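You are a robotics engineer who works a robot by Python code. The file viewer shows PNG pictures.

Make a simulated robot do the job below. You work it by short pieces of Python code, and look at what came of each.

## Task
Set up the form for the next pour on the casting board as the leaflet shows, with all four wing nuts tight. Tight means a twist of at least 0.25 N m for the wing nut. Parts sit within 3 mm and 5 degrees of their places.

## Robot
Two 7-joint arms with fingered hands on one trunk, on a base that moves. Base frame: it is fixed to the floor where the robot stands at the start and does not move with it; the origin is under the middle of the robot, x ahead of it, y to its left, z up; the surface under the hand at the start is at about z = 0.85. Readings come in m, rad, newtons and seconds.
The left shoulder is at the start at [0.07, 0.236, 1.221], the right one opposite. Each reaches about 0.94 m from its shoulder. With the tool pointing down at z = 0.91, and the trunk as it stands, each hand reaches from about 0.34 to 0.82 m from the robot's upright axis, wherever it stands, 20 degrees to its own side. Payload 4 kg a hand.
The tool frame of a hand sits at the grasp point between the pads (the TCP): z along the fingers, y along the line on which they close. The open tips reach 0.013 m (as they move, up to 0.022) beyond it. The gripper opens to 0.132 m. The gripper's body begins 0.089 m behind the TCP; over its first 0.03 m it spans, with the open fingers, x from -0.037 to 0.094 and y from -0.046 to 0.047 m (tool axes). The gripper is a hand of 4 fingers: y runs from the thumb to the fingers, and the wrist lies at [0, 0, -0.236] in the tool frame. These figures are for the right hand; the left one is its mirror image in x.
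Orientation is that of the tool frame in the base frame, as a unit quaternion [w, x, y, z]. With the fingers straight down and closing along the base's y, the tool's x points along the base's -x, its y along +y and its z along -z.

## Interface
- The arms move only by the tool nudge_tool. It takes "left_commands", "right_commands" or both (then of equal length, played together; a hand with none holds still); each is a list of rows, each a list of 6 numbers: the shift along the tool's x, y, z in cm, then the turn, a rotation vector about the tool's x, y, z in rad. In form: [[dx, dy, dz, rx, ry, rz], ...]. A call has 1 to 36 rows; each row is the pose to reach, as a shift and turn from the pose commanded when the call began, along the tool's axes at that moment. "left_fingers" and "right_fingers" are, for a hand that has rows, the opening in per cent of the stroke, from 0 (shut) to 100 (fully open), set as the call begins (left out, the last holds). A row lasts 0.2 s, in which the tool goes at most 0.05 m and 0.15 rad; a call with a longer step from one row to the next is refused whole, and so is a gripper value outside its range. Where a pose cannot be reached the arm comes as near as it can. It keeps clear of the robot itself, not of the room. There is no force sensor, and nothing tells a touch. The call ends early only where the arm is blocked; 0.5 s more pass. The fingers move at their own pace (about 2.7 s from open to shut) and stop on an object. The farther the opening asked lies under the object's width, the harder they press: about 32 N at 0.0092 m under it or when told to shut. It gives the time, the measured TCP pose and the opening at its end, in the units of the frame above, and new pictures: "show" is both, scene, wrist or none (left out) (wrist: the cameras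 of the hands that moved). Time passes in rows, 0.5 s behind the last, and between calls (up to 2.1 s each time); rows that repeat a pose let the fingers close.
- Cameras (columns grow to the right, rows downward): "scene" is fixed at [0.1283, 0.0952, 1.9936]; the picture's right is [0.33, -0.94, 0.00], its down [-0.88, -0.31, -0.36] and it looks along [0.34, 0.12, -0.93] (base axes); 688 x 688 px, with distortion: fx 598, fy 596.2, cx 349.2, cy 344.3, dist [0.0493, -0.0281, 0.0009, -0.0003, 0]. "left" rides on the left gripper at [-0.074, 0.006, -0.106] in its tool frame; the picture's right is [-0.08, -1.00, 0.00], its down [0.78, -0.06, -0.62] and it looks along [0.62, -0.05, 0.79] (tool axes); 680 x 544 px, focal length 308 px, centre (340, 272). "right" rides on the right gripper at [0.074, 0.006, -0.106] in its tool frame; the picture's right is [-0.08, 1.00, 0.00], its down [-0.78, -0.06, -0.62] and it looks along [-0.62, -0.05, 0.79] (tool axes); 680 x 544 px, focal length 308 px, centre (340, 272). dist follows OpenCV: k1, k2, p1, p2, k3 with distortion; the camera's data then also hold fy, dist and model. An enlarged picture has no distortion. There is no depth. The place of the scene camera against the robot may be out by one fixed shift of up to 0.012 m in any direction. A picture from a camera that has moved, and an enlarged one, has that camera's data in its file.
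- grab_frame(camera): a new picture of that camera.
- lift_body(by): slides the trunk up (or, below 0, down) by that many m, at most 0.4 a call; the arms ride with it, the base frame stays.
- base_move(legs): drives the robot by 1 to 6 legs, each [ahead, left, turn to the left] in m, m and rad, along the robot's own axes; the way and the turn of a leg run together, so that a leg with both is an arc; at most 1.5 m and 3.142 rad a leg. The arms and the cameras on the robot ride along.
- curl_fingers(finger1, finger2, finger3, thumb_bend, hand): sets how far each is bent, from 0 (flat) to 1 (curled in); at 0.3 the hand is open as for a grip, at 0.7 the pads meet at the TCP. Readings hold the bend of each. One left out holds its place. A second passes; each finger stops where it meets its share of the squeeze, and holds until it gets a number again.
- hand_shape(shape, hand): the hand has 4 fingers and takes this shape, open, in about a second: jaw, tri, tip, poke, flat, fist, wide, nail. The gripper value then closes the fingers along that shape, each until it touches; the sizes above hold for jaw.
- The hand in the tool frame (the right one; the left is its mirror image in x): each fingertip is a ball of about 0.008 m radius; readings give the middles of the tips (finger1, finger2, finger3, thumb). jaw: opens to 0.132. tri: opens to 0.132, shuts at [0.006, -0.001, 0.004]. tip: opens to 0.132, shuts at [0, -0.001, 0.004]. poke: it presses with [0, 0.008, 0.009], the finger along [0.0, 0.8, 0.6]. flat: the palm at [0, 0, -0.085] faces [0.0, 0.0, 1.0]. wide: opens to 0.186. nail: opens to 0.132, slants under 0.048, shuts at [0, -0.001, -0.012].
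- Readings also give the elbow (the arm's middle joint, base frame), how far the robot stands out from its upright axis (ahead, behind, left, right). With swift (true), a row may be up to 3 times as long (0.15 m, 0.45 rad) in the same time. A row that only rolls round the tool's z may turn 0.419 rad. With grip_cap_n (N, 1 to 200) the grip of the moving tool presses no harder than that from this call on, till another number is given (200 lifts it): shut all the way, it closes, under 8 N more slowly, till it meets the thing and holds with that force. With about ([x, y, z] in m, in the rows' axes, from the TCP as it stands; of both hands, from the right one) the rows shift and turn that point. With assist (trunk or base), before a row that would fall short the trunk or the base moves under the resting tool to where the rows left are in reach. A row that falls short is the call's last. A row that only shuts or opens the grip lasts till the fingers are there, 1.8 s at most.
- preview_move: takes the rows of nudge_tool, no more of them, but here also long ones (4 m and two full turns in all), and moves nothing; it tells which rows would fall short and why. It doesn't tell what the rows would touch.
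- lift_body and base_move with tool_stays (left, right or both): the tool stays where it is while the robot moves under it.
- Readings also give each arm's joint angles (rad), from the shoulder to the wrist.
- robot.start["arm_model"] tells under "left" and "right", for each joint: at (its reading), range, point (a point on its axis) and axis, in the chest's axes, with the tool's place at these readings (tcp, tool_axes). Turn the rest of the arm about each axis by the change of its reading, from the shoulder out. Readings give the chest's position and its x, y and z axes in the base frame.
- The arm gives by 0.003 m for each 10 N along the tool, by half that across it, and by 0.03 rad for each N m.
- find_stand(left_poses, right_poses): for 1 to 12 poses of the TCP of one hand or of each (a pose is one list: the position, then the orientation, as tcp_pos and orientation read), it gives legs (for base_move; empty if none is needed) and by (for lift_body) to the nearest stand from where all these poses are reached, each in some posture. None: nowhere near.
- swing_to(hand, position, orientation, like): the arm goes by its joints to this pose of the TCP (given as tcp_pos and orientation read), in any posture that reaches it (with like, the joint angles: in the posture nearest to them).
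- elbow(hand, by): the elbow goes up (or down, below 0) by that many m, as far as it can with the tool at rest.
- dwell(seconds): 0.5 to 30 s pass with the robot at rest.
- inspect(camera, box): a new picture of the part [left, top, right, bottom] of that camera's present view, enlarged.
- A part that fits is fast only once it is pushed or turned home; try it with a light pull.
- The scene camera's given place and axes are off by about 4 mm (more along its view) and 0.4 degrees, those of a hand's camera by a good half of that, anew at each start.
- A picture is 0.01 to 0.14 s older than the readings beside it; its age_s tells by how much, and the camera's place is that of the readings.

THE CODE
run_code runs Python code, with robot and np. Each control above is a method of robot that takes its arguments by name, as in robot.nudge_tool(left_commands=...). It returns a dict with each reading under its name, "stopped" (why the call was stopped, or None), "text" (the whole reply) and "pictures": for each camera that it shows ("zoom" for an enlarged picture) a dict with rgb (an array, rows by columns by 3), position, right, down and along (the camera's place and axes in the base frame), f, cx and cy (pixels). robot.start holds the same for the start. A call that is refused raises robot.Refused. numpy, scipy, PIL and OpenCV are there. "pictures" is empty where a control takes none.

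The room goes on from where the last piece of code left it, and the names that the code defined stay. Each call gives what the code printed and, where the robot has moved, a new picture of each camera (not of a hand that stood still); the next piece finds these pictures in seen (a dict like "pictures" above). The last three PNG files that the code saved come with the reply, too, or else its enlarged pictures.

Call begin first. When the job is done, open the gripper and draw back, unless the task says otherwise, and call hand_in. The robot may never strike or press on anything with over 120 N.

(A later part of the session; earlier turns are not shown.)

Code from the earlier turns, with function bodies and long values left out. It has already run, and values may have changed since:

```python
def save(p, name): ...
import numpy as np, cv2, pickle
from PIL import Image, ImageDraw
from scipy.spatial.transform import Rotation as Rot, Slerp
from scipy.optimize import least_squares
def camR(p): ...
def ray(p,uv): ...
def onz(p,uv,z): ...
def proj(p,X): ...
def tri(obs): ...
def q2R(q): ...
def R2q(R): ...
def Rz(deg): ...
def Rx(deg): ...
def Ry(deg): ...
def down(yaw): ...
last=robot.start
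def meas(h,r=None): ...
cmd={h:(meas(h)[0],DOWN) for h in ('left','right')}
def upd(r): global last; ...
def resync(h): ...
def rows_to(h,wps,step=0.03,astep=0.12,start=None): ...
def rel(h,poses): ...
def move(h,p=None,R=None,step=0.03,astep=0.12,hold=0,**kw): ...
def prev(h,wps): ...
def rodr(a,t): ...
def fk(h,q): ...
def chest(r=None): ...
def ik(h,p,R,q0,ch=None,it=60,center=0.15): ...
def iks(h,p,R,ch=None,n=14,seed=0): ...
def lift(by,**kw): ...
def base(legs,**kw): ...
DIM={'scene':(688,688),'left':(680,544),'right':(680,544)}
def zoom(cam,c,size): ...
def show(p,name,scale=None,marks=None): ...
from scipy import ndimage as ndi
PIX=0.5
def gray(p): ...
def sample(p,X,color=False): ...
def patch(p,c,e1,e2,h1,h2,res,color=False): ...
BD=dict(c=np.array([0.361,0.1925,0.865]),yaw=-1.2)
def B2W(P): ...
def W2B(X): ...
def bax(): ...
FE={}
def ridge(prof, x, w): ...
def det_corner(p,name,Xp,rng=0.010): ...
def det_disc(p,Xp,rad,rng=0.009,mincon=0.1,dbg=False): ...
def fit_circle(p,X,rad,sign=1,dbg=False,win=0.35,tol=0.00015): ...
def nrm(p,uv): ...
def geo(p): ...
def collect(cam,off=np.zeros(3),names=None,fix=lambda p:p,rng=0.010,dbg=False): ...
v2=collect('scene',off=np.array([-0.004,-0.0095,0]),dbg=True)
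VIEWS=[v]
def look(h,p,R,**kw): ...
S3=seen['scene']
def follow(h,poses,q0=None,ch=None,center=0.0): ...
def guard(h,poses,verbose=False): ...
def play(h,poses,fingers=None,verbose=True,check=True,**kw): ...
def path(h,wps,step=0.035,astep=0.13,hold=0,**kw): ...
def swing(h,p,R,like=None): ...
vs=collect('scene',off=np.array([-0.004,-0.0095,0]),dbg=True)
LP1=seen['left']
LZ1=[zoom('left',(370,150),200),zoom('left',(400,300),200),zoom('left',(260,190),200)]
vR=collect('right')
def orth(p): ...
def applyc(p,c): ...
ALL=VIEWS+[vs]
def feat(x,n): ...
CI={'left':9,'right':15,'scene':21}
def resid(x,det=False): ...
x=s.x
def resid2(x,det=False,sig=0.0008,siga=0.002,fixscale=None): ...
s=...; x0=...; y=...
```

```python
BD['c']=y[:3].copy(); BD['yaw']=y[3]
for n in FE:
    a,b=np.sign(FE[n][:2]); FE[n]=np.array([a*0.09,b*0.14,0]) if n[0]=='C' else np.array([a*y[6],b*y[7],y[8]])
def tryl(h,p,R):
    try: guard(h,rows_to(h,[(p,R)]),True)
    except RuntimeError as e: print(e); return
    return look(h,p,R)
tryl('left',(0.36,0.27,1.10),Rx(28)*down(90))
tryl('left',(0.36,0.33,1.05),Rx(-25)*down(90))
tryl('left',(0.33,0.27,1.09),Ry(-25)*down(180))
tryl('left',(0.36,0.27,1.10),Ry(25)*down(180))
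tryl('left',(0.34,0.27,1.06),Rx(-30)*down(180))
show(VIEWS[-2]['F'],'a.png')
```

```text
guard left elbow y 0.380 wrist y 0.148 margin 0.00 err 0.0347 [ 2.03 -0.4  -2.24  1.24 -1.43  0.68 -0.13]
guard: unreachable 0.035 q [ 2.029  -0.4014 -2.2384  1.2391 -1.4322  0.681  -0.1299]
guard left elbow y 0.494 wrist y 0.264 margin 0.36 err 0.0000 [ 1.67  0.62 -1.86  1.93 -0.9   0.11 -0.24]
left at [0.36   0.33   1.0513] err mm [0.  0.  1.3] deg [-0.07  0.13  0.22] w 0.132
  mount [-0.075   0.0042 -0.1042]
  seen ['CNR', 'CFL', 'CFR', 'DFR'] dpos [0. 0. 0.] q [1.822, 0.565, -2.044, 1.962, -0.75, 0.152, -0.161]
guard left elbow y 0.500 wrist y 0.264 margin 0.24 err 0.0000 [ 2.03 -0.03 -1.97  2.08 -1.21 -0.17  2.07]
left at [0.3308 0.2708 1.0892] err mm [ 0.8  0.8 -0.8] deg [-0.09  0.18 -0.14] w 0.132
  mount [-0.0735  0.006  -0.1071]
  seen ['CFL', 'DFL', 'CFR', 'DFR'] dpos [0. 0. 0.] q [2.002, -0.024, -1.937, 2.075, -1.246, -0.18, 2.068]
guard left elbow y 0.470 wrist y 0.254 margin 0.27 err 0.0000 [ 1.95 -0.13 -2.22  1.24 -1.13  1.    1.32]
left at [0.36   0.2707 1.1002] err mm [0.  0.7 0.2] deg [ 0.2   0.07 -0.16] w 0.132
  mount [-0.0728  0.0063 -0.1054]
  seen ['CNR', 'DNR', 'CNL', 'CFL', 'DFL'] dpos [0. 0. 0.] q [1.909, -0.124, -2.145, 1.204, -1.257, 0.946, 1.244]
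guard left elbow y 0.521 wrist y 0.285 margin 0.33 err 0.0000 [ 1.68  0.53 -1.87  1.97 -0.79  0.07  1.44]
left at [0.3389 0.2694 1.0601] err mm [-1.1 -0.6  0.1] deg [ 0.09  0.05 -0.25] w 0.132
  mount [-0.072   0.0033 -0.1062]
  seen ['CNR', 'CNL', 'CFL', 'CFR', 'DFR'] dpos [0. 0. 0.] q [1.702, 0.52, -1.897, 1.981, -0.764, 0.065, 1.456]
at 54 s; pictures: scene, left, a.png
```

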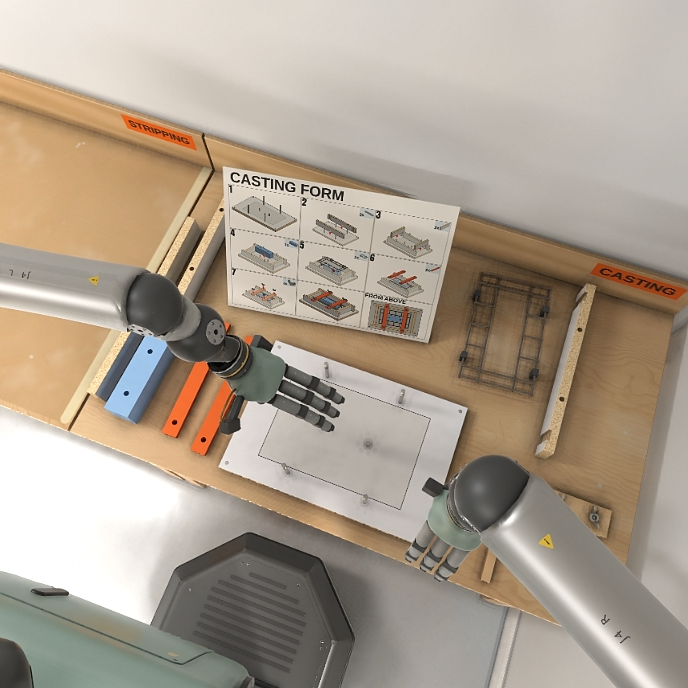

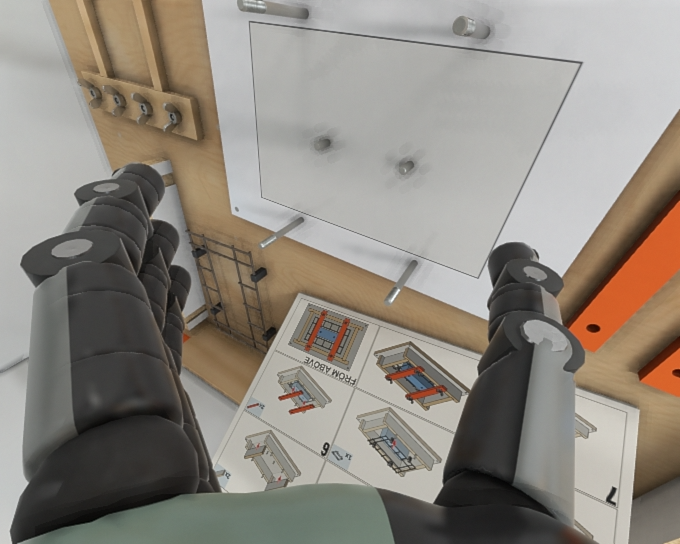

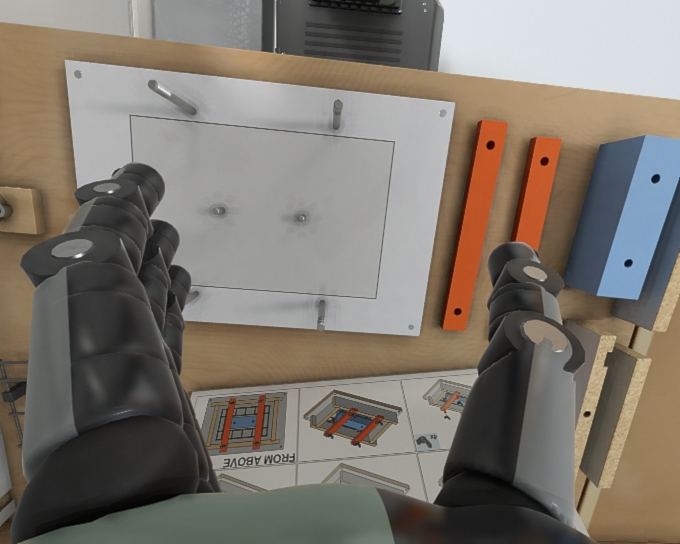

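```python
ALL=VIEWS+[vs]
x0=np.r_[y[:30],np.zeros(6*len(ALL))]
for fsx in (None,0.14):
    s=least_squares(resid2,x0,x_scale=np.r_[[1e-3]*3,0.1,[1e-3]*(len(x0)-4)],kwargs=dict(fixscale=fsx,sig=0.0007,siga=0.0011))
    y=s.x; cov=np.linalg.inv(s.jac.T@s.jac); sd=np.sqrt(np.diag(cov))
    print('cost',s.cost,'board',y[:4],sd[:4],'dims',y[4:9]*1000,sd[4:9]*1000,'f',y[27:30])
    for k,i in CI.items(): print(k,y[i:i+3]*1000,np.degrees(y[i+3:i+6]),sd[i:i+3]*1000)
for k,(v,d) in enumerate(zip(ALL,resid2(y,True))): print(v['cam'],'rms %.3f'%d.std(),(y[30+6*k:33+6*k]*1000).round(2),np.degrees(y[33+6*k:36+6*k]).round(2))
BD['c']=y[:3].copy(); BD['yaw']=y[3]; CAL={k:y[i:i+6].copy() for k,i in CI.items()}
def setpose(p,pos,M):
    q=dict(p); q['position']=pos; q['right'],q['down'],q['along']=M; q['fixed']=True; return q
def fix(p,cam=None):
    if p.get('fixed'): return p
    return setpose(p,*applyc(p,CAL[cam or p['cam']]))
for k,v in enumerate(ALL):
    v['pose']=applyc(v['F'],CAL[v['cam']]+(y[30+6*k:36+6*k] if v['cam']!='scene' else 0)); v['Fx']=setpose(v['F'],*v['pose'])
# nominal mount
MOUNT={}
for h in ('left','right'):
    P=[];Ms=[]
    for v in VIEWS:
        if v['cam']==h and 'P0' in v:
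            a,A=meas(h,v['read']); P.append(A.inv().apply(v['P0']['position']-a)); Ms.append(Rot.from_matrix(A.inv().as_matrix()@orth(v['P0']).T))
    M=Rot.concatenate(Ms).mean(); print(h,np.mean(P,0),np.std(P,0),M.as_matrix().T, np.degrees([(m*M.inv()).magnitude() for m in Ms]))
```

```text
cost 59.65516041128033 board [ 0.3578  0.1927  0.8674 -1.0814] [0.0002 0.0002 0.0009 0.0682] dims [ 89.3865 139.0237 122.6019 187.421    0.1805] [0.1902 0.2957 0.2611 0.399  0.0359] f [-0.0001 -0.0001  0.    ]
left [ 0.8778 -1.9855  3.8729] [-0.0931 -0.0958  0.0442] [0.3074 0.5687 0.7931]
right [-0.8298  0.7514 -1.0227] [-0.2349  0.029   0.141 ] [0.3444 0.5867 0.8756]
scene [-3.5151  6.1336 14.6107] [-0.3773  0.3079  0.1596] [1.0363 1.0778 3.3564]
cost 65.10035006827674 board [ 0.3577  0.1926  0.8664 -1.0851] [0.0002 0.0002 0.0008 0.068 ] dims [ 90.0128 139.9989 123.4605 188.735    0.1833] [0.0132 0.01   0.0223 0.0251 0.0359] f [-0.0001 -0.0002 -0.0003]
left [ 1.0989 -1.8683  2.4207] [-0.0919 -0.0942  0.0417] [0.3003 0.5678 0.6601]
right [-0.8982  0.7686 -2.7405] [-0.2361  0.0307  0.1375] [0.3443 0.5869 0.7044]
scene [-3.3672  5.379   7.9517] [-0.3768  0.3071  0.1559] [1.0358 1.0534 2.6858]
right rms 0.036 [ 0.82 -0.57 -0.71] [-0.03 -0.03 -0.05]
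right rms 0.029 [-0.59  0.92 -0.14] [-0.    0.02 -0.04]
right rms 0.018 [0.1  0.36 1.04] [ 0.03 -0.    0.02]
right rms 0.028 [-0.41  0.33  1.28] [ 0.05  0.02 -0.05]
right rms 0.031 [-0.64 -0.04 -0.27] [ 0.03 -0.01  0.03]
right rms 0.017 [0.68 0.16 0.25] [ 0.03 -0.03  0.05]
right rms 0.011 [-0.13  0.22 -0.38] [-0.03 -0.03  0.06]
right rms 0.047 [ 0.15 -1.36 -1.15] [-0.1   0.07 -0.02]
left rms 0.035 [0.28 0.28 0.08] [ 0.07 -0.07 -0.01]
left rms 0.024 [-0.31 -0.93 -0.34] [ 0.01 -0.04  0.05]
left rms 0.010 [ 0.68  0.39 -0.29] [-0.02 -0.03  0.06]
left rms 0.021 [0.3  0.66 0.54] [ 0.01 -0.03 -0.03]
left rms 0.027 [ 0.15 -0.06 -0.35] [ 0.    0.07 -0.08]
left rms 0.034 [-1.55  0.08 -0.64] [-0.05  0.04 -0.06]
left rms 0.018 [-0.41 -0.13 -0.26] [-0.06  0.05  0.04]
left rms 0.024 [ 0.16 -0.06  0.39] [ 0.03  0.01 -0.01]
left rms 0.044 [1.19 0.78 0.39] [ 0.04 -0.02  0.08]
left rms 0.014 [-0.46 -1.07  0.54] [-0.04  0.01 -0.04]
scene rms 0.061 [0. 0. 0.] [0. 0. 0.]
left [-0.0734  0.0052 -0.1052] [0.0011 0.0013 0.001 ] [[-0.0769 -0.997   0.0002]
 [ 0.785  -0.0606 -0.6165]
 [ 0.6147 -0.0472  0.7874]] [0.236  0.161  0.0987 0.1113 0.0807 0.1192 0.0724 0.1389 0.1182 0.2157]
right [ 0.0742  0.0059 -0.1063] [0.0007 0.0013 0.0007] [[-0.0767  0.9971 -0.0005]
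 [-0.7857 -0.0608 -0.6156]
 [-0.6138 -0.0469  0.7881]] [0.1475 0.1482 0.1212 0.1398 0.1445 0.1648]
at 54 s; pictures: none, as the robot has not moved
```

```python
def cyl_edges(p,X,rad,z0,z1,win=0.003):
    # returns lateral offset (m), half width, direction for a vertical cylinder near X
    d=np.array(X[:2])-p['position'][:2]; L=np.linalg.norm(d); t=np.array([-d[1],d[0],0])/L
    zs=np.linspace(z0,z1,25); ss=np.arange(-rad-win,rad+win,0.00005)
    P=np.array([X[0],X[1],0])+zs[:,None,None]*np.array([0,0,1.])+ss[None,:,None]*t
    g=sample(p,P)
    if np.isnan(g).any(): return None
    pr=np.median(g,0); gr=ndi.gaussian_filter1d(pr,3,order=1)
    out=[]
    for m,sg in ((ss<-rad*0.5,-1),(ss>rad*0.5,1)):
        a=np.where(m,sg*gr,0); i=a.argmax(); w=np.clip(a-0.6*a[i],0,None)*(np.abs(ss-ss[i])<0.001); 
        if a[i]<0.3: return None
        out.append((w*ss).sum()/w.sum())
    return np.mean(out),(out[1]-out[0])/2,t,L
zb=BD['c'][2]
for n,P,z0,z1 in [('NL',(-0.1,0.075),0.018,0.045),('NR',(-0.1,-0.075),0.018,0.045),('FL',(0.1,0.075),0.018,0.045),('FR',(0.1,-0.075),0.018,0.045),('PL',(0,0.045),0.006,0.013),('PR',(0,-0.045),0.006,0.013)]:
    X=B2W([P[0],P[1],0]); A=[];b=[];w=[]
    for v in ALL[:-1]:
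        e=cyl_edges(v['Fx'],X,0.004,zb+z0,zb+z1)
        if e is None or e[3]<0.07 or not 0.0033<e[1]<0.0047: continue
        A.append(e[2][:2]); b.append(e[0]); w.append(e[1])
    A=np.array(A); b=np.array(b)
    s=least_squares(lambda d:A@d-b,[0,0],loss='cauchy',f_scale=0.00015,x_scale=1e-3)
    print(n,W2B(X+np.r_[s.x,0])*1000,len(b),'mad',np.median(np.abs(s.fun))*1000,'r',np.median(w)*1000)
vL=VIEWS[-1]
z=zoom('left',(465,60),92); z=setpose(z,*vL['pose'])
X=B2W([-0.1,0.075,0])
show(z,'a.png',1.5,proj(z,[X+[0,0,h] for h in np.arange(0,0.091,0.01)]))
z=zoom('left',(400,285),92); z=setpose(z,*vL['pose'])
X=B2W([0.1,0.075,0])
show(z,'b.png',1.5,proj(z,[X+[0,0,h] for h in np.arange(0,0.091,0.01)]))
z=zoom('left',(370,155),92); z=setpose(z,*vL['pose'])
show(z,'c.png',1.5,proj(z,[B2W([0,s_*0.045,h]) for h in np.arange(0,0.031,0.01) for s_ in (1,-1)]))
```

```text
NL [-99.8708  75.2832   0.    ] 11 mad 0.02569495834843113 r 3.650285476758465
NR [-99.8633 -75.3181   0.    ] 12 mad 0.05504812065042784 r 3.628655552156475
FL [99.897 75.269  0.   ] 15 mad 0.0348944216181712 r 3.6431624388570465
FR [ 99.8341 -75.2426   0.    ] 16 mad 0.03830145803537395 r 3.6718199513530734
PL [ 0.0415 45.0301  0.    ] 10 mad 0.06192377084394317 r 4.084726527938535
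PR [  0.1898 -45.6183   0.    ] 8 mad 0.03922137168422017 r 4.256077008428831
at 54 s; pictures: a.png, b.png, c.png
```

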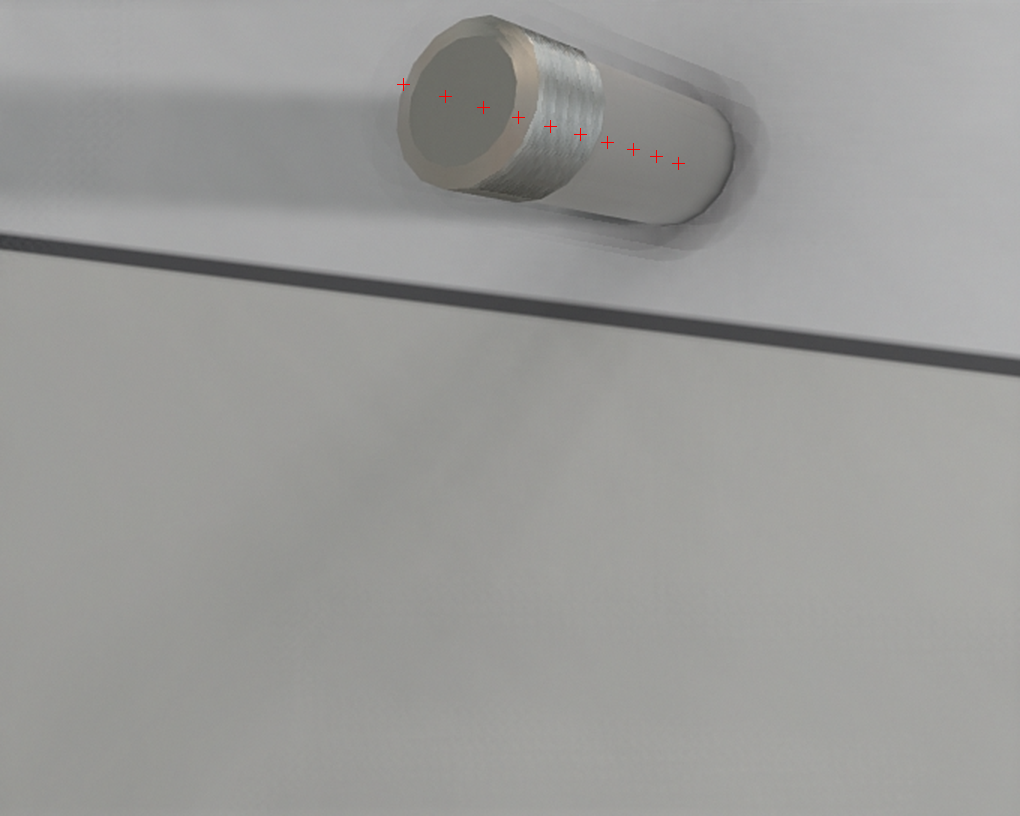

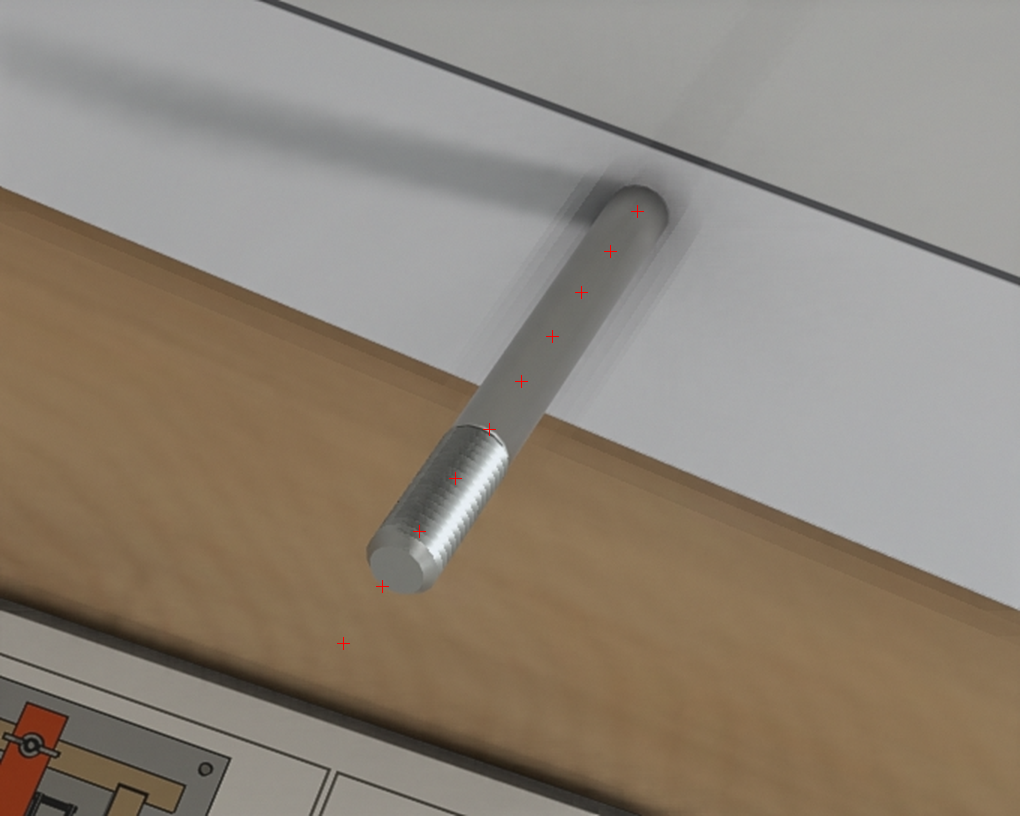

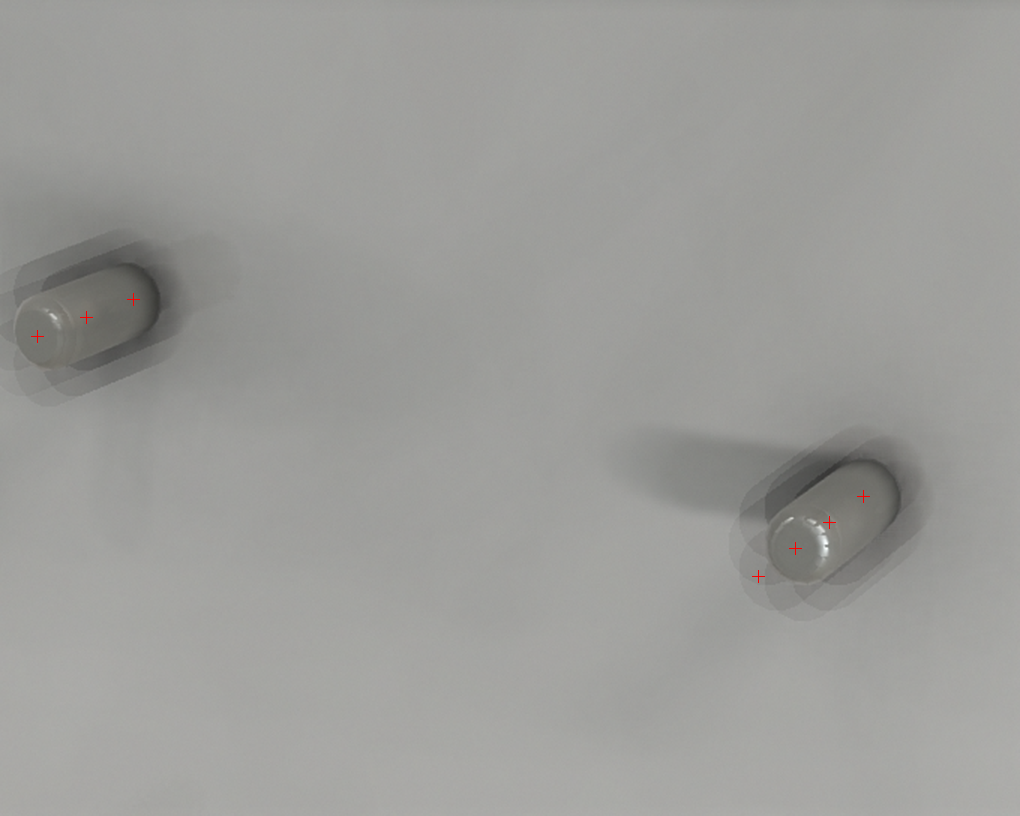

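```python
x0=np.r_[y[:30],np.zeros(6*len(ALL))]
s=least_squares(resid2,x0,x_scale=np.r_[[1e-3]*3,0.1,[1e-3]*(len(x0)-4)],kwargs=dict(fixscale=0.13948,sig=0.0007,siga=0.0011)); y=s.x
BD['c']=y[:3].copy(); BD['yaw']=y[3]; CAL={k:y[i:i+6].copy() for k,i in CI.items()}; zb=BD['c'][2]
print(BD,y[4:9]*1000,CAL)
for n in FE:
    a,b=np.sign(FE[n][:2]); FE[n]=np.array([a*y[4],b*y[5],0]) if n[0]=='C' else np.array([a*y[6],b*y[7],y[8]])
for k,v in enumerate(ALL):
    v['pose']=applyc(v['F'],CAL[v['cam']]+(y[30+6*k:36+6*k] if v['cam']!='scene' else 0)); v['Fx']=setpose(v['F'],*v['pose'])
STUD={n:np.array([a*0.0995,b*0.075,0.0757]) for n,(a,b) in dict(NR=(-1,-1),NL=(-1,1),FL=(1,1),FR=(1,-1)).items()}
def frame(cam):
    p=robot.grab_frame(camera=cam)['pictures'][cam]; p['cam']=cam; return fix(p)
def zat(F,X,size):
    # enlarged picture of the region 'size' metres wide around X, with the pose of F
    uv=proj(F,X)[0]; d=(np.array(X)-F['position'])@F['along']
    W,H=DIM[F['cam']]
    z=zoom(F['cam'],uv,max(H/6,F['f']*size/d)); return setpose(z,F['position'],camR(F))
SF=frame('scene')
ZS=[zat(SF,[0.36,0.62,0.88],0.27),zat(SF,[0.62,0.63,0.88],0.3)]
move('left',[0.40,0.63,1.08],down(180),hold=2)
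LF=frame('left'); ZL=[zat(LF,[0.36,0.63,0.9],0.25),zat(LF,[0.60,0.63,0.9],0.22),LF]
show(ZS[0],'a.png',1.4); show(ZS[1],'b.png',1.4); show(ZL[1],'c.png',1.4)
```

```text
{'c': array([0.3577, 0.1926, 0.8669]), 'yaw': np.float64(-1.0831308116537615)} [ 89.6792 139.4795 123.0032 188.0351   0.1818] {'left': array([ 0.001 , -0.0019,  0.0032, -0.0016, -0.0017,  0.0008]), 'right': array([-0.0009,  0.0008, -0.0018, -0.0041,  0.0005,  0.0024]), 'scene': array([-0.0034,  0.0058,  0.0115, -0.0066,  0.0054,  0.0028])}
left at [0.3999 0.6311 1.0823] err mm [-0.1  1.1  2.3] deg [-0.11 -0.11 -0.11] w 0.132
at 58 s; pictures: scene, left, a.png, b.png, c.png
```

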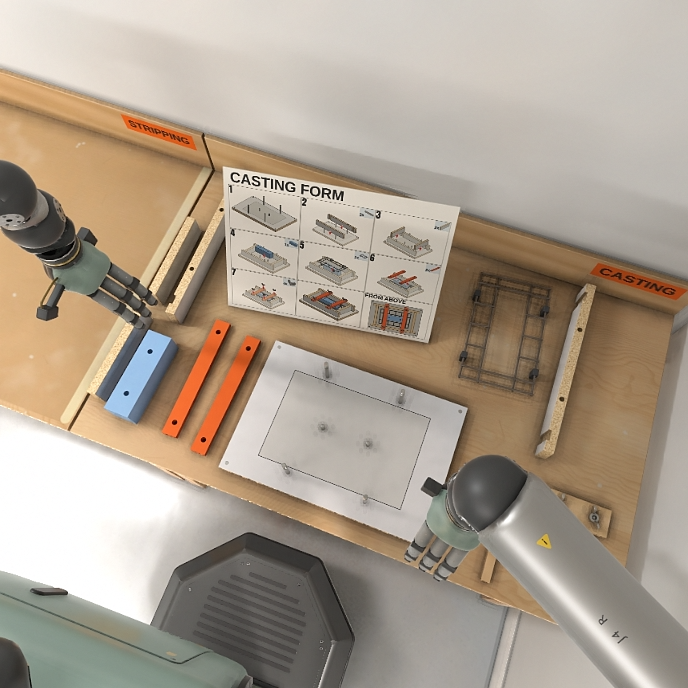

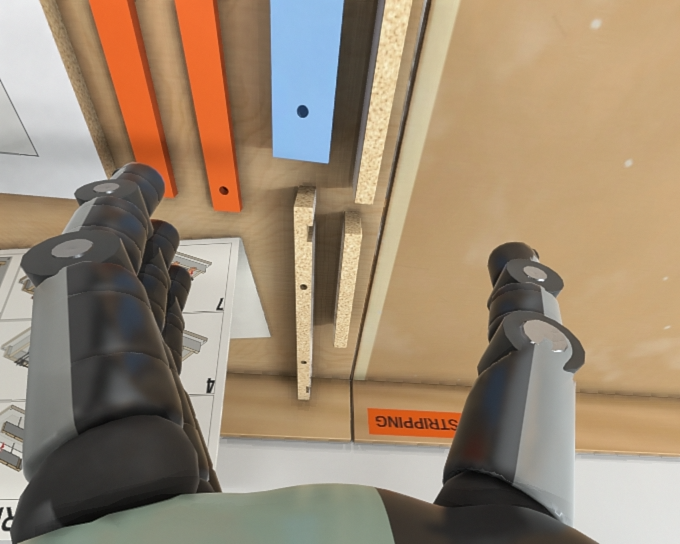

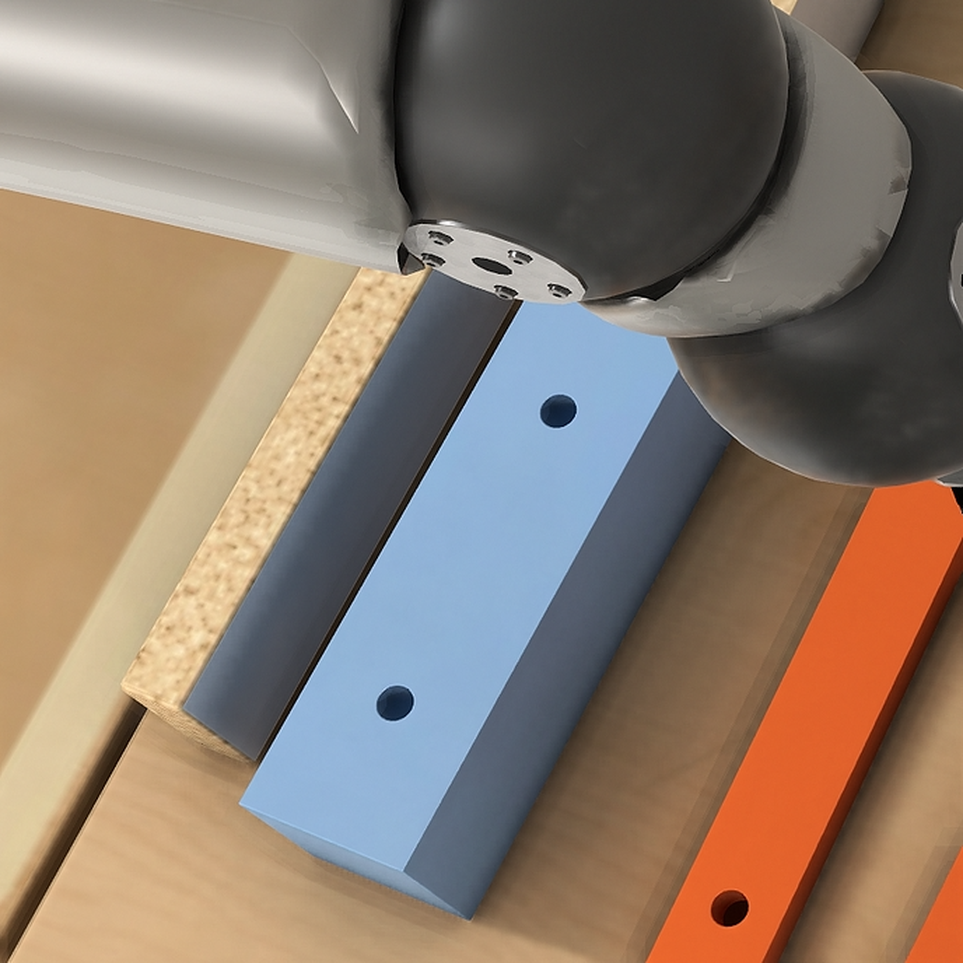

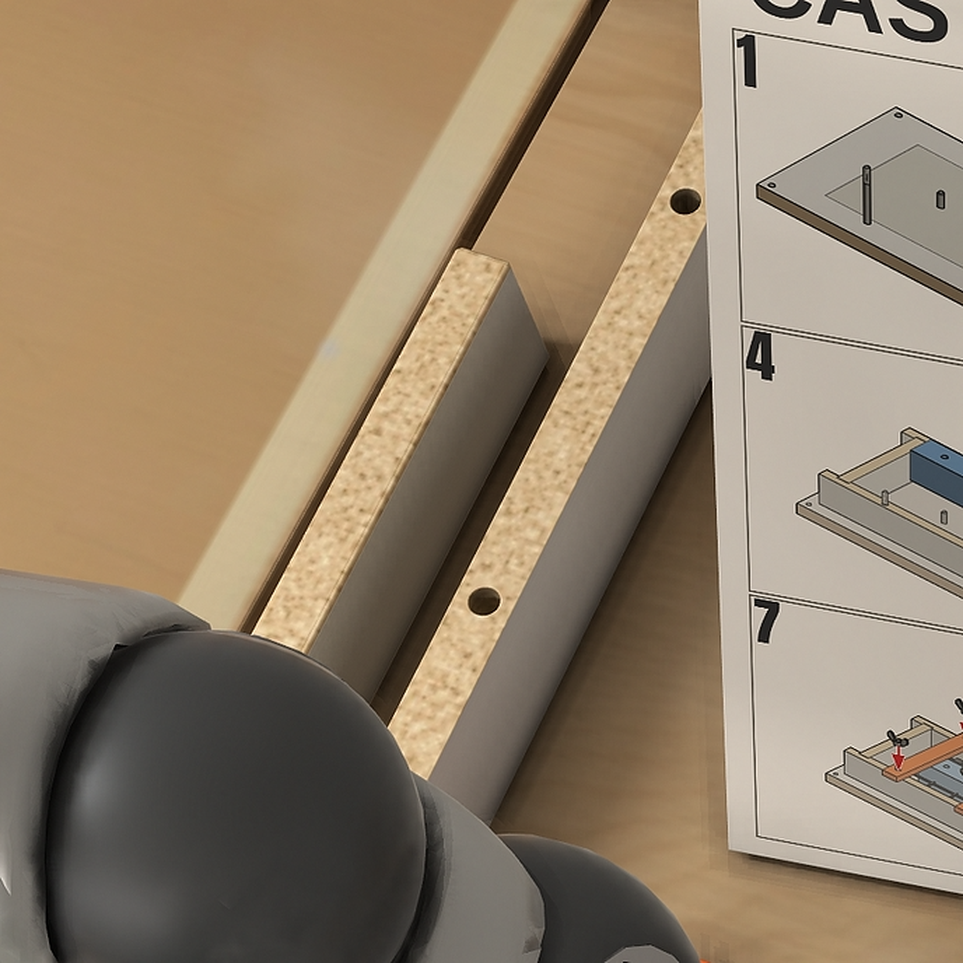

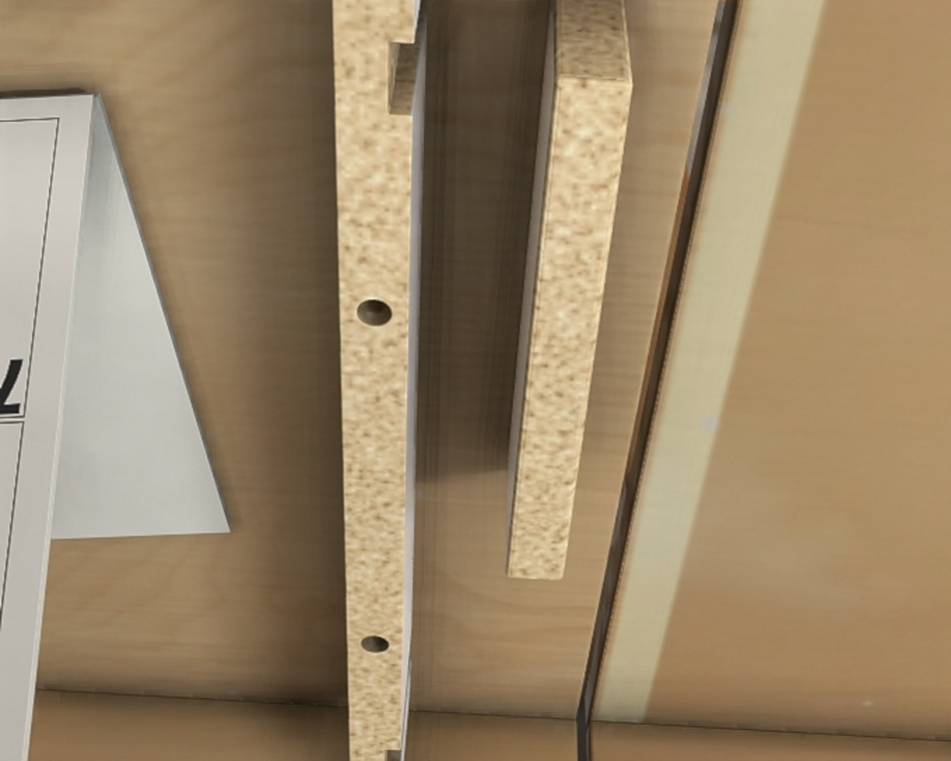

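```python
def seg(P0,P1,n1,n2,n=None,sp=0.012,trim=0.003):
    P0=np.array(P0,float);P1=np.array(P1,float); L=np.linalg.norm(P1-P0); T=(P1-P0)/L
    n=n or 6; tr=min(trim,L*0.2); hl=min((L-2*tr)/n/2,0.006)
    s=tr+(np.arange(n)+0.5)*(L-2*tr)/n
    return [np.r_[P0+T*a,T,n1,n2,hl] for a in s]
def circ(c,r,n=14):
    return [np.r_[c[0]+r*np.cos(t),c[1]+r*np.sin(t),c[2],-np.sin(t),np.cos(t),0,0,0,1,0,0,1,r*0.15] for t in np.linspace(0,2*np.pi,n,endpoint=False)]
def boxm(L,W,H,dl=0,dw=0,bottom=True,nl=14):
    E=[]; up=[0,0,1]; dn=[0,0,-1]
    t=lambda a,b:[a*L/2,b*W/2,H]; bt=lambda a,b:[a*(L/2-dl),b*(W/2-dw),0]
    for s in (1,-1):
        E+=seg(t(-1,s),t(1,s),up,[0,s,-dw/H],nl)+seg(t(s,-1),t(s,1),up,[s,0,-dl/H],3)
        if bottom: E+=seg(bt(-1,s),bt(1,s),dn,[0,s,-dw/H],nl)+seg(bt(s,-1),bt(s,1),dn,[s,0,-dl/H],3)
        for u in (1,-1): E+=seg(bt(s,u),t(s,u),[s,0,-dl/H],[0,u,-dw/H],3)
    return E
def m_long(d):
    L,W,H,r,g0,g1,gd=d; E=boxm(L,W,H,nl=22)
    E=[e for e in E if not(e[1]>0 and abs(e[3])>0.9 and 0.13<abs(e[0])<0.168)] if False else E
    for s in (1,-1):
        E+=circ([s*0.075,0,H],r)
        E+=seg([s*g0,W/2-gd,H],[s*g1,W/2-gd,H],[0,0,1],[0,1,0],2)
        for g,nn in((g0,s),(g1,-s)):
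            E+=seg([s*g,W/2-gd,H],[s*g,W/2,H],[0,0,1],[nn,0,0],1,trim=0.001)+seg([s*g,W/2,0],[s*g,W/2,H],[0,1,0],[0,1,0],3)
    return np.array(E)
def m_end(d): return np.array(boxm(*d))
def m_core(d):
    L,W,H,dl,dw,r=d; return np.array(boxm(L,W,H,dl,dw)+circ([0.045,0,H],r)+circ([-0.045,0,H],r))
def m_bar(d):
    L,W,H,r,hx=d; return np.array(boxm(L,W,H)+circ([hx,0,H],r)+circ([-hx,0,H],r))
def place(E,p,R):
    M=R.as_matrix(); return E[:,:3]@M.T+p,E[:,3:6]@M.T,E[:,6:9]@M.T,E[:,9:12]@M.T,E[:,12]
def rgbf(p):
    if 'f32' not in p: p['f32']=p['rgb'].astype(np.float32)
    return p['f32']
def search(p,X,T,n1,n2,hl,win,mask=None):
    V=X-p['position']; D=np.linalg.norm(V,axis=1); V=V/D[:,None]
    vis=(((V*n1).sum(1)<-0.03)|((V*n2).sum(1)<-0.03))&(V@p['along']>0.2)
    N=np.cross(T,V); sn=np.linalg.norm(N,axis=1); N/=sn[:,None]+1e-9; vis&=sn>0.15
    if mask is not None: vis&=mask(p,X)
    pxm=(X-p['position'])@p['along']/p['f']
    sig=np.maximum(pxm*1.0,win/12); w=np.maximum(win,pxm*1.2)+2.5*sig
    ss=np.linspace(-1,1,61); tt=np.linspace(-1,1,9)
    P=X[:,None,None,:]+(w[:,None]*ss)[:,:,None,None]*N[:,None,None,:]+(hl[:,None]*tt)[:,None,:,None]*T[:,None,None,:]
    uv=(proj(p,P.reshape(-1,3))-PIX).astype(np.float32).reshape(len(X),-1,2)
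    g=cv2.remap(rgbf(p),uv[...,0],uv[...,1],cv2.INTER_LINEAR,borderMode=cv2.BORDER_CONSTANT,borderValue=(np.nan,)*3).reshape(len(X),61,9,3).mean(2)
    off=np.zeros(len(X)); st=np.zeros(len(X))
    for i in np.where(vis&~np.isnan(g).any((1,2)))[0]:
        sg=sig[i]/(w[i]/30); d=np.linalg.norm(ndi.gaussian_filter1d(g[i],sg,axis=0,order=1,mode='nearest'),axis=1)*sg*2.5
        s_=ss*w[i]; lim=w[i]-2*sig[i]; sc=d*np.exp(-0.5*(s_/lim)**2*1.2)*(np.abs(s_)<=lim); j=sc.argmax()
        while 0<j<60 and d[j+1]>d[j]: j+=1
        while 0<j<60 and d[j-1]>d[j]: j-=1
        if j in(0,60) or abs(s_[j])>lim: continue
        den=d[j-1]-2*d[j]+d[j+1]; off[i]=s_[j]+(0.5*(d[j-1]-d[j+1])/den if den<0 else 0)*w[i]/30; st[i]=d[j]
    return off,N,st,pxm
def fitm(mf,d0,p0,R0_,pics,free='xyw',dfree=(),wins=(0.004,0.002,0.001,0.0006,0.0006),mask=None,verbose=True,thr=14,prior=None):
    d=np.array(d0,float); p=np.array(p0,float); R=R0_; idx=['xyzuvw'.index(c) for c in free]; dfree=list(dfree)
    def st(v):
        t=np.zeros(6); t[idx]=v[:len(idx)]; dd=d.copy(); dd[dfree]+=v[len(idx):]
        return dd,p+t[:3],Rot.from_rotvec(t[3:]*10)*R
    for win in wins:
        X,T,n1,n2,hl=place(mf(d),p,R); I=[];NN=[];O=[];Wt=[];K=[]
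        for k,pc in enumerate(pics):
            off,N,s_,pxm=search(pc,X,T,n1,n2,hl,win,mask); ok=np.where(s_>thr)[0]
            I+=list(ok); NN+=list(N[ok]); O+=list(off[ok]); Wt+=list(np.minimum(1,s_[ok]/50)/np.hypot(0.0001,0.3*pxm[ok])*0.00015); K+=[k]*len(ok)
        I=np.array(I);NN=np.array(NN);O=np.array(O);Wt=np.array(Wt);K=np.array(K); n=len(idx)+len(dfree)
        J=np.zeros((len(I),n))
        for j in range(n):
            v=np.zeros(n); v[j]=1e-5; dd,pp,RR=st(v); J[:,j]=((place(mf(dd),pp,RR)[0]-X)[I]*NN).sum(1)/1e-5
        v=np.zeros(n); c=max(win/4,0.00015)
        for it in range(15):
            r_=J@v-O; ww=Wt**2/(1+(r_/(c*(3 if it<3 else 1)))**2)**(1 if it<8 else 2)
            A=J.T@(J*ww[:,None])+np.eye(n)*1e-3; v=np.linalg.solve(A,J.T@(ww*O))
        d,p,R=st(v); r_=J@v-O
    sd=np.sqrt(np.diag(np.linalg.inv(A)))*0.2
    if verbose: print('fit p',p,'eul',R.as_euler('xyz',degrees=True).round(2),'d',(d*1000).round(2) if dfree else '','inl',[(int(((K==k)&(np.abs(r_)<0.0003)).sum()),int((K==k).sum())) for k in range(len(pics))],'sd',sd.round(2))
    return d,p,R
def over(pic,items,name,scale=1.4):
    im=Image.fromarray(pic['rgb']).resize((int(pic['rgb'].shape[1]*scale),int(pic['rgb'].shape[0]*scale)),Image.LANCZOS); dr=ImageDraw.Draw(im)
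    for E,p,R in items:
        X,T,n1,n2,hl=place(E,p,R); V=X-pic['position']; vis=(((V*n1).sum(1)<0)|((V*n2).sum(1)<0))&(V@pic['along']>0.02)
        a=proj(pic,X-T*hl[:,None]*0.6)*scale; b=proj(pic,X+T*hl[:,None]*0.6)*scale
        for i in np.where(vis)[0]: dr.line([*a[i],*b[i]],fill=(0,255,0))
    im.save(name); return im
ZT=zb-0.018
k=1/1.4
print('holes',tri([(ZS[1],(484*k,602*k)),(ZL[1],(374*k,312*k))]),tri([(ZS[1],(685*k,202*k)),(ZL[1],(374.5*k,644*k))]))
print('end far',tri([(ZS[1],(510*k,262*k)),(ZL[1],(508*k,577*k))]),onz(ZL[1],(556*k,80*k),0.9),onz(ZL[1],(631*k,82*k),0.9))
print('core',tri([(ZS[0],(558*k,411*k)),(LF,(302.5,111))]),onz(ZS[0],(395*k,703*k),0.9),onz(ZS[0],(240*k,804*k),0.9),onz(ZS[0],(404*k,871*k),0.9),onz(ZS[0],(472*k,920*k),ZT),onz(LF,(273,157),.9),onz(LF,(328,163),.9))
print('end near',onz(ZS[0],(122*k,685*k),0.9),onz(ZS[0],(183*k,708*k),0.9),onz(LF,(355,203),.9),onz(LF,(373,205),.9))
print('wall ends',onz(LF,(294,208),.9),onz(LF,(298,400),.9))
Sx=fix(dict(S3,cam='scene'))
print('bars',[onz(Sx,u,0.86) for u in [(203,440),(248,348),(174,422),(219,332)]])
```

```text
holes (array([0.5723, 0.6001, 0.9045]), array([0.0002, 0.0002])) (array([0.7219, 0.6008, 0.9047]), array([0.0002, 0.0002]))
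end far (array([0.6844, 0.6439, 0.9033]), array([0.0001, 0.0001])) [0.4984 0.6435 0.9   ] [0.4975 0.6616 0.9   ]
core (array([0.3822, 0.5989, 0.9042]), array([0.0003, 0.0003])) [0.2929 0.6045 0.9   ] [0.2541 0.6305 0.9   ] [0.2522 0.5809 0.9   ] [0.2521 0.5797 0.8489] [0.4229 0.5719 0.9   ] [0.4244 0.6218 0.9   ]
end near [0.2729 0.676  0.9   ] [0.2727 0.6575 0.9   ] [0.4618 0.6506 0.9   ] [0.4625 0.6687 0.9   ]
wall ends [0.472  0.5901 0.9   ] [0.8386 0.5915 0.9   ]
bars [array([0.2639, 0.4446, 0.86  ]), array([0.4641, 0.4383, 0.86  ]), array([0.2774, 0.5113, 0.86  ]), array([0.4767, 0.5073, 0.86  ])]
at 58 s; pictures: none, as the robot has not moved
```

```python
pics=ZS+ZL+[fix(z) for z in LZ1]
PART={}
print('wallL'); PART['wallL']=fitm(m_long,[0.362,0.018,0.055,0.0045,0.1395,0.159,0.006],[0.647,0.6005,0.8495],Rz(0.25),pics,free='xyzw',dfree=range(7),wins=(0.003,0.002,0.001,0.001,0.0006))
print('endF'); PART['endF']=fitm(m_end,[0.19,0.018,0.054],[0.590,0.6525,0.8495],Rz(0),pics,free='xyzw',dfree=range(3))
print('endN'); PART['endN']=fitm(m_end,[0.19,0.018,0.054],[0.365,0.662,0.8495],Rz(-1.8),pics,free='xyzw',dfree=range(3))
print('core'); PART['core']=fitm(m_core,[0.17,0.05,0.054,0,0,0.0045],[0.337,0.601,0.8495],Rz(-2.9),pics,free='xyzw',dfree=range(6))
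pb=pics+[VIEWS[-2]['Fx'],VIEWS[-1]['Fx'],VIEWS[-5]['Fx'],VIEWS[0]['Fx'],Sx]
print('bar1'); PART['bar1']=fitm(m_bar,[0.24,0.027,0.01,0.0045,0.0995],[0.364,0.4414,0.8495],Rz(-1.8),pb,free='xyzw',dfree=range(5))
print('bar2'); PART['bar2']=fitm(m_bar,[0.24,0.027,0.01,0.0045,0.0995],[0.377,0.509,0.8495],Rz(-1.1),pb,free='xyzw',dfree=range(5))
MF=dict(wallL=m_long,wallR=m_long,endF=m_end,endN=m_end,core=m_core,bar1=m_bar,bar2=m_bar)
items=[(MF[n](d),p,R) for n,(d,p,R) in PART.items()]
over(ZS[0],items,'a.png'); over(ZL[1],items,'b.png'); over(fix(LZ1[0]),items,'c.png');
```

```text
wallL
fit p [0.6485 0.6006 0.8498] eul [0.   0.   0.27] d [358.72  18.67  54.11   4.6  139.69 159.58   5.78] inl [(1, 1), (47, 64), (52, 64), (85, 97), (58, 110), (10, 11), (69, 126), (11, 11)] sd [0.12 0.03 0.19 0.03 0.3  0.05 0.21 0.05 0.16 0.22 0.12]
endF
fit p [0.5899 0.6529 0.8491] eul [0.   0.   0.03] d [188.05  18.04  54.14] inl [(0, 0), (33, 38), (27, 42), (35, 54), (26, 56), (3, 8), (24, 40), (0, 0)] sd [0.13 0.04 0.23 0.05 0.21 0.06 0.23]
endN
fit p [0.3667 0.6626 0.8447] eul [ 0.   0.  -2.1] d [189.84  17.73  58.3 ] inl [(36, 44), (0, 0), (15, 37), (0, 0), (19, 38), (17, 34), (6, 8), (2, 2)] sd [0.1  0.05 0.25 0.07 0.19 0.08 0.27]
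core
fit p [0.3383 0.601  0.8393] eul [ 0.    0.   -2.43] d [169.92  49.91  64.04   0.1    4.49   4.84] inl [(50, 63), (0, 0), (26, 34), (0, 0), (26, 34), (63, 68), (6, 7), (57, 57)] sd [0.05 0.02 1.67 0.05 0.15 0.05 1.68 0.19 0.72 0.03]
bar1
fit p [0.3651 0.44   0.8496] eul [ 0.    0.   -2.03] d [250.16  29.99  11.42   5.    99.7 ] inl [(1, 1), (0, 0), (3, 18), (0, 0), (3, 32), (10, 10), (26, 26), (82, 82), (44, 78), (13, 22), (16, 33), (23, 85), (24, 73)] sd [0.06 0.04 0.21 0.04 0.18 0.08 0.21 0.05 0.07]
bar2
fit p [0.3776 0.5088 0.8613] eul [ 0.    0.   -0.38] d [250.17  29.93   0.02   5.    99.58] inl [(25, 29), (0, 0), (31, 50), (0, 0), (28, 50), (41, 44), (39, 42), (79, 88), (9, 49), (1, 7), (7, 46), (10, 65), (48, 85)] sd [0.06 0.04 0.17 0.03 0.17 0.06 0.17 0.04 0.06]
at 58 s; pictures: a.png, b.png, c.png
```

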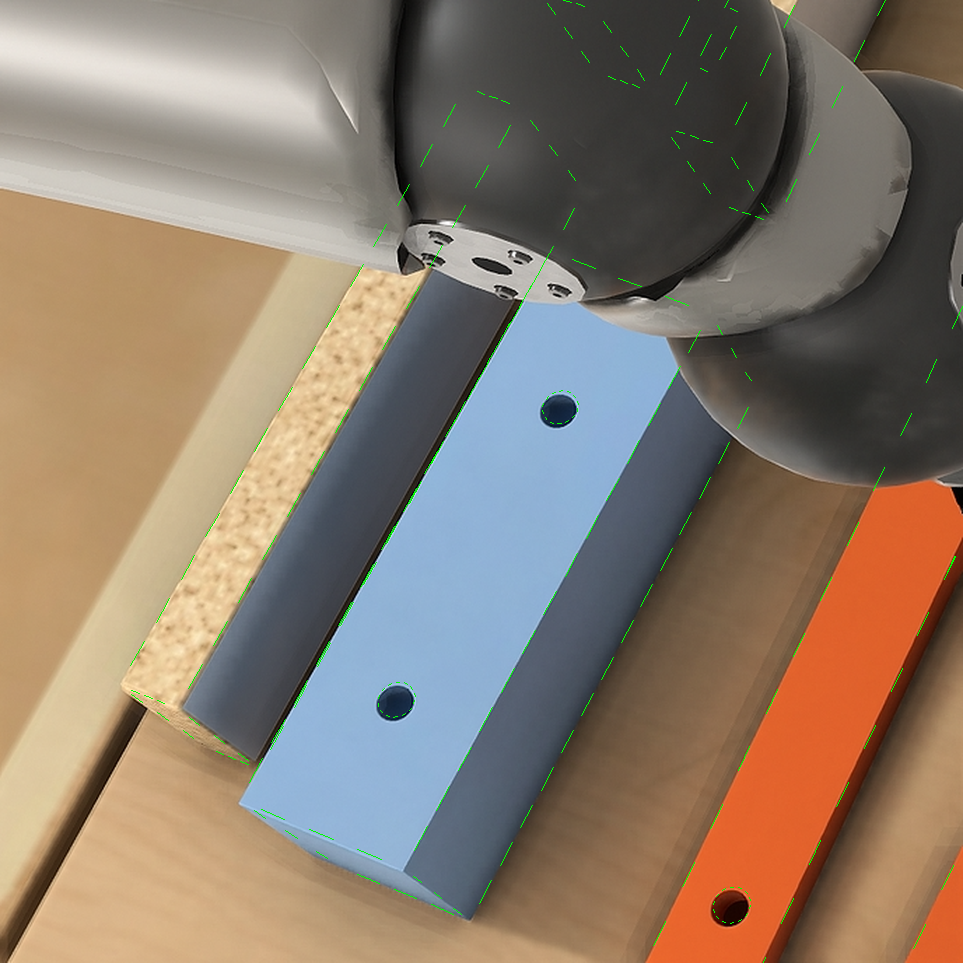

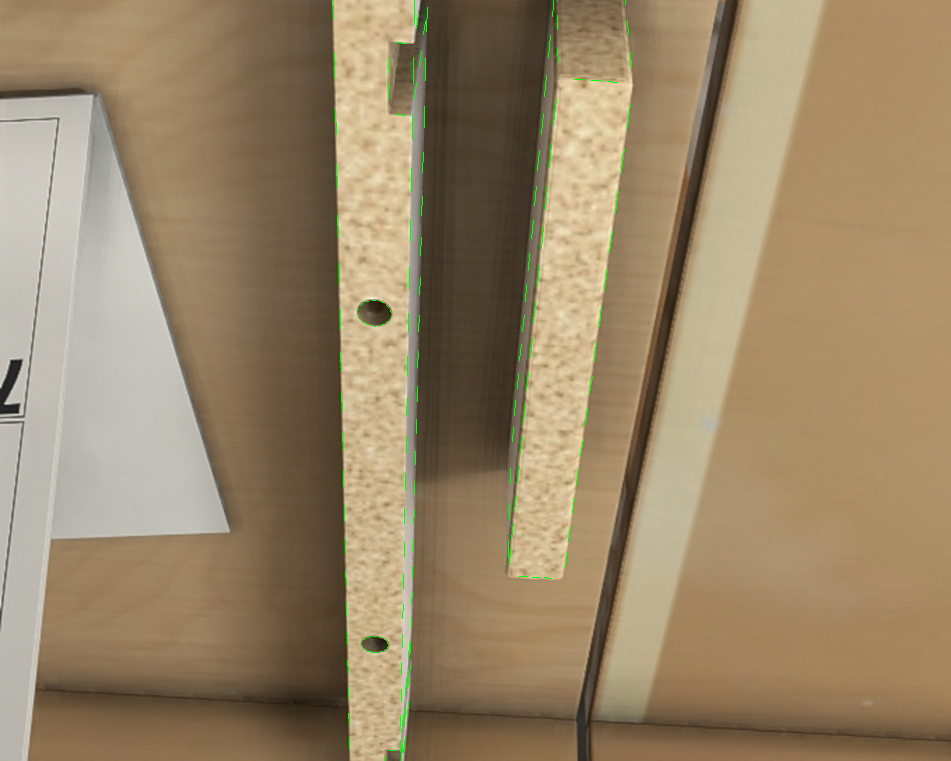

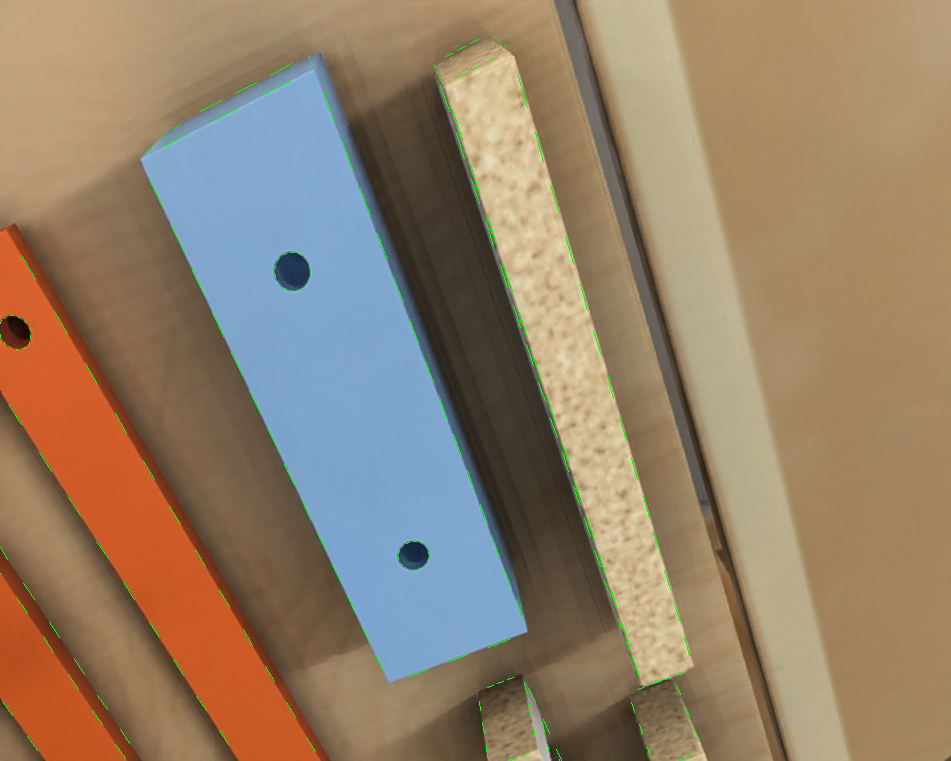

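```python
move('left',[0.31,0.24,1.06],Rx(-30)*down(90),hold=2)
def grip(h,pct,n=None,**kw):
    return play(h,[cmd[h]]*(n or 2),fingers=pct,check=False,**kw)
def prof(h,cam,xoff=0):
    F=frame(cam); p,R=meas(h); z=zat(F,p+R.apply([0,0,-0.04]),0.17)
    M=R.as_matrix(); g,a,b=patch(z,p+R.apply([xoff,0,-0.04]),M[:,2],M[:,1],0.07,0.075,0.00025,color=True)
    im=Image.fromarray(g); d=ImageDraw.Draw(im)
    for v in np.arange(-0.07,0.0751,0.01):
        u=(v+0.075)/0.00025; d.line([u,0,u,g.shape[0]],fill=(255,0,0) if abs(v)<1e-6 else (0,200,255),width=1) if abs(v)<1e-6 else [d.point([u,w],fill=(0,200,255)) for w in range(0,g.shape[0],4)]
    for v in np.arange(-0.11,0.03,0.01):
        u=(v+0.11)/0.00025; d.line([0,u,g.shape[1],u],fill=(255,0,0)) if abs(v)<1e-6 else [d.point([w,u],fill=(0,200,255)) for w in range(0,g.shape[1],4)]
    print(last[h+'_shape'],last[h+'_gripper_width'],last[h+'_fingertips'],last[h+'_bend'])
    return im
ims=[]
grip('left',24,n=8); ims.append(prof('left','right'))
grip('left',0,n=4); ims.append(prof('left','right'))
def sheet(ims,name,cols=2):
    w=max(i.width for i in ims); h=max(i.height for i in ims); rows=(len(ims)+cols-1)//cols
    S_=Image.new('RGB',(w*cols,h*rows))
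    for k,i in enumerate(ims): S_.paste(i,((k%cols)*w,(k//cols)*h))
    S_.save(name)
sheet(ims,'a.png')
```

```text
left at [0.3088 0.2399 1.0601] err mm [-1.2 -0.1  0.1] deg [ 0.    0.11 -0.2 ] w 0.132
left at [0.309  0.2398 1.0602] err mm [-1.  -0.2  0.2] deg [ 0.    0.11 -0.2 ] w 0.0315
jaw 0.0315 [[-0.0228, 0.0231, 0.0051], [0.0, 0.023, 0.0051], [0.0221, 0.0234, 0.0048], [-0.0007, -0.025, 0.0038]] [0.61, 0.61, 0.61, 0.6]
left at [0.309  0.2398 1.0602] err mm [-1.  -0.2  0.2] deg [ 0.    0.11 -0.2 ] w 0.0
jaw 0.0 [[-0.0224, -0.0119, -0.0027], [0.0, 0.0102, 0.0067], [0.0232, -0.011, -0.003], [0.0002, 0.0033, -0.0021]] [0.79, 0.67, 0.79, 0.77]
at 69 s; pictures: scene, left, a.png
```

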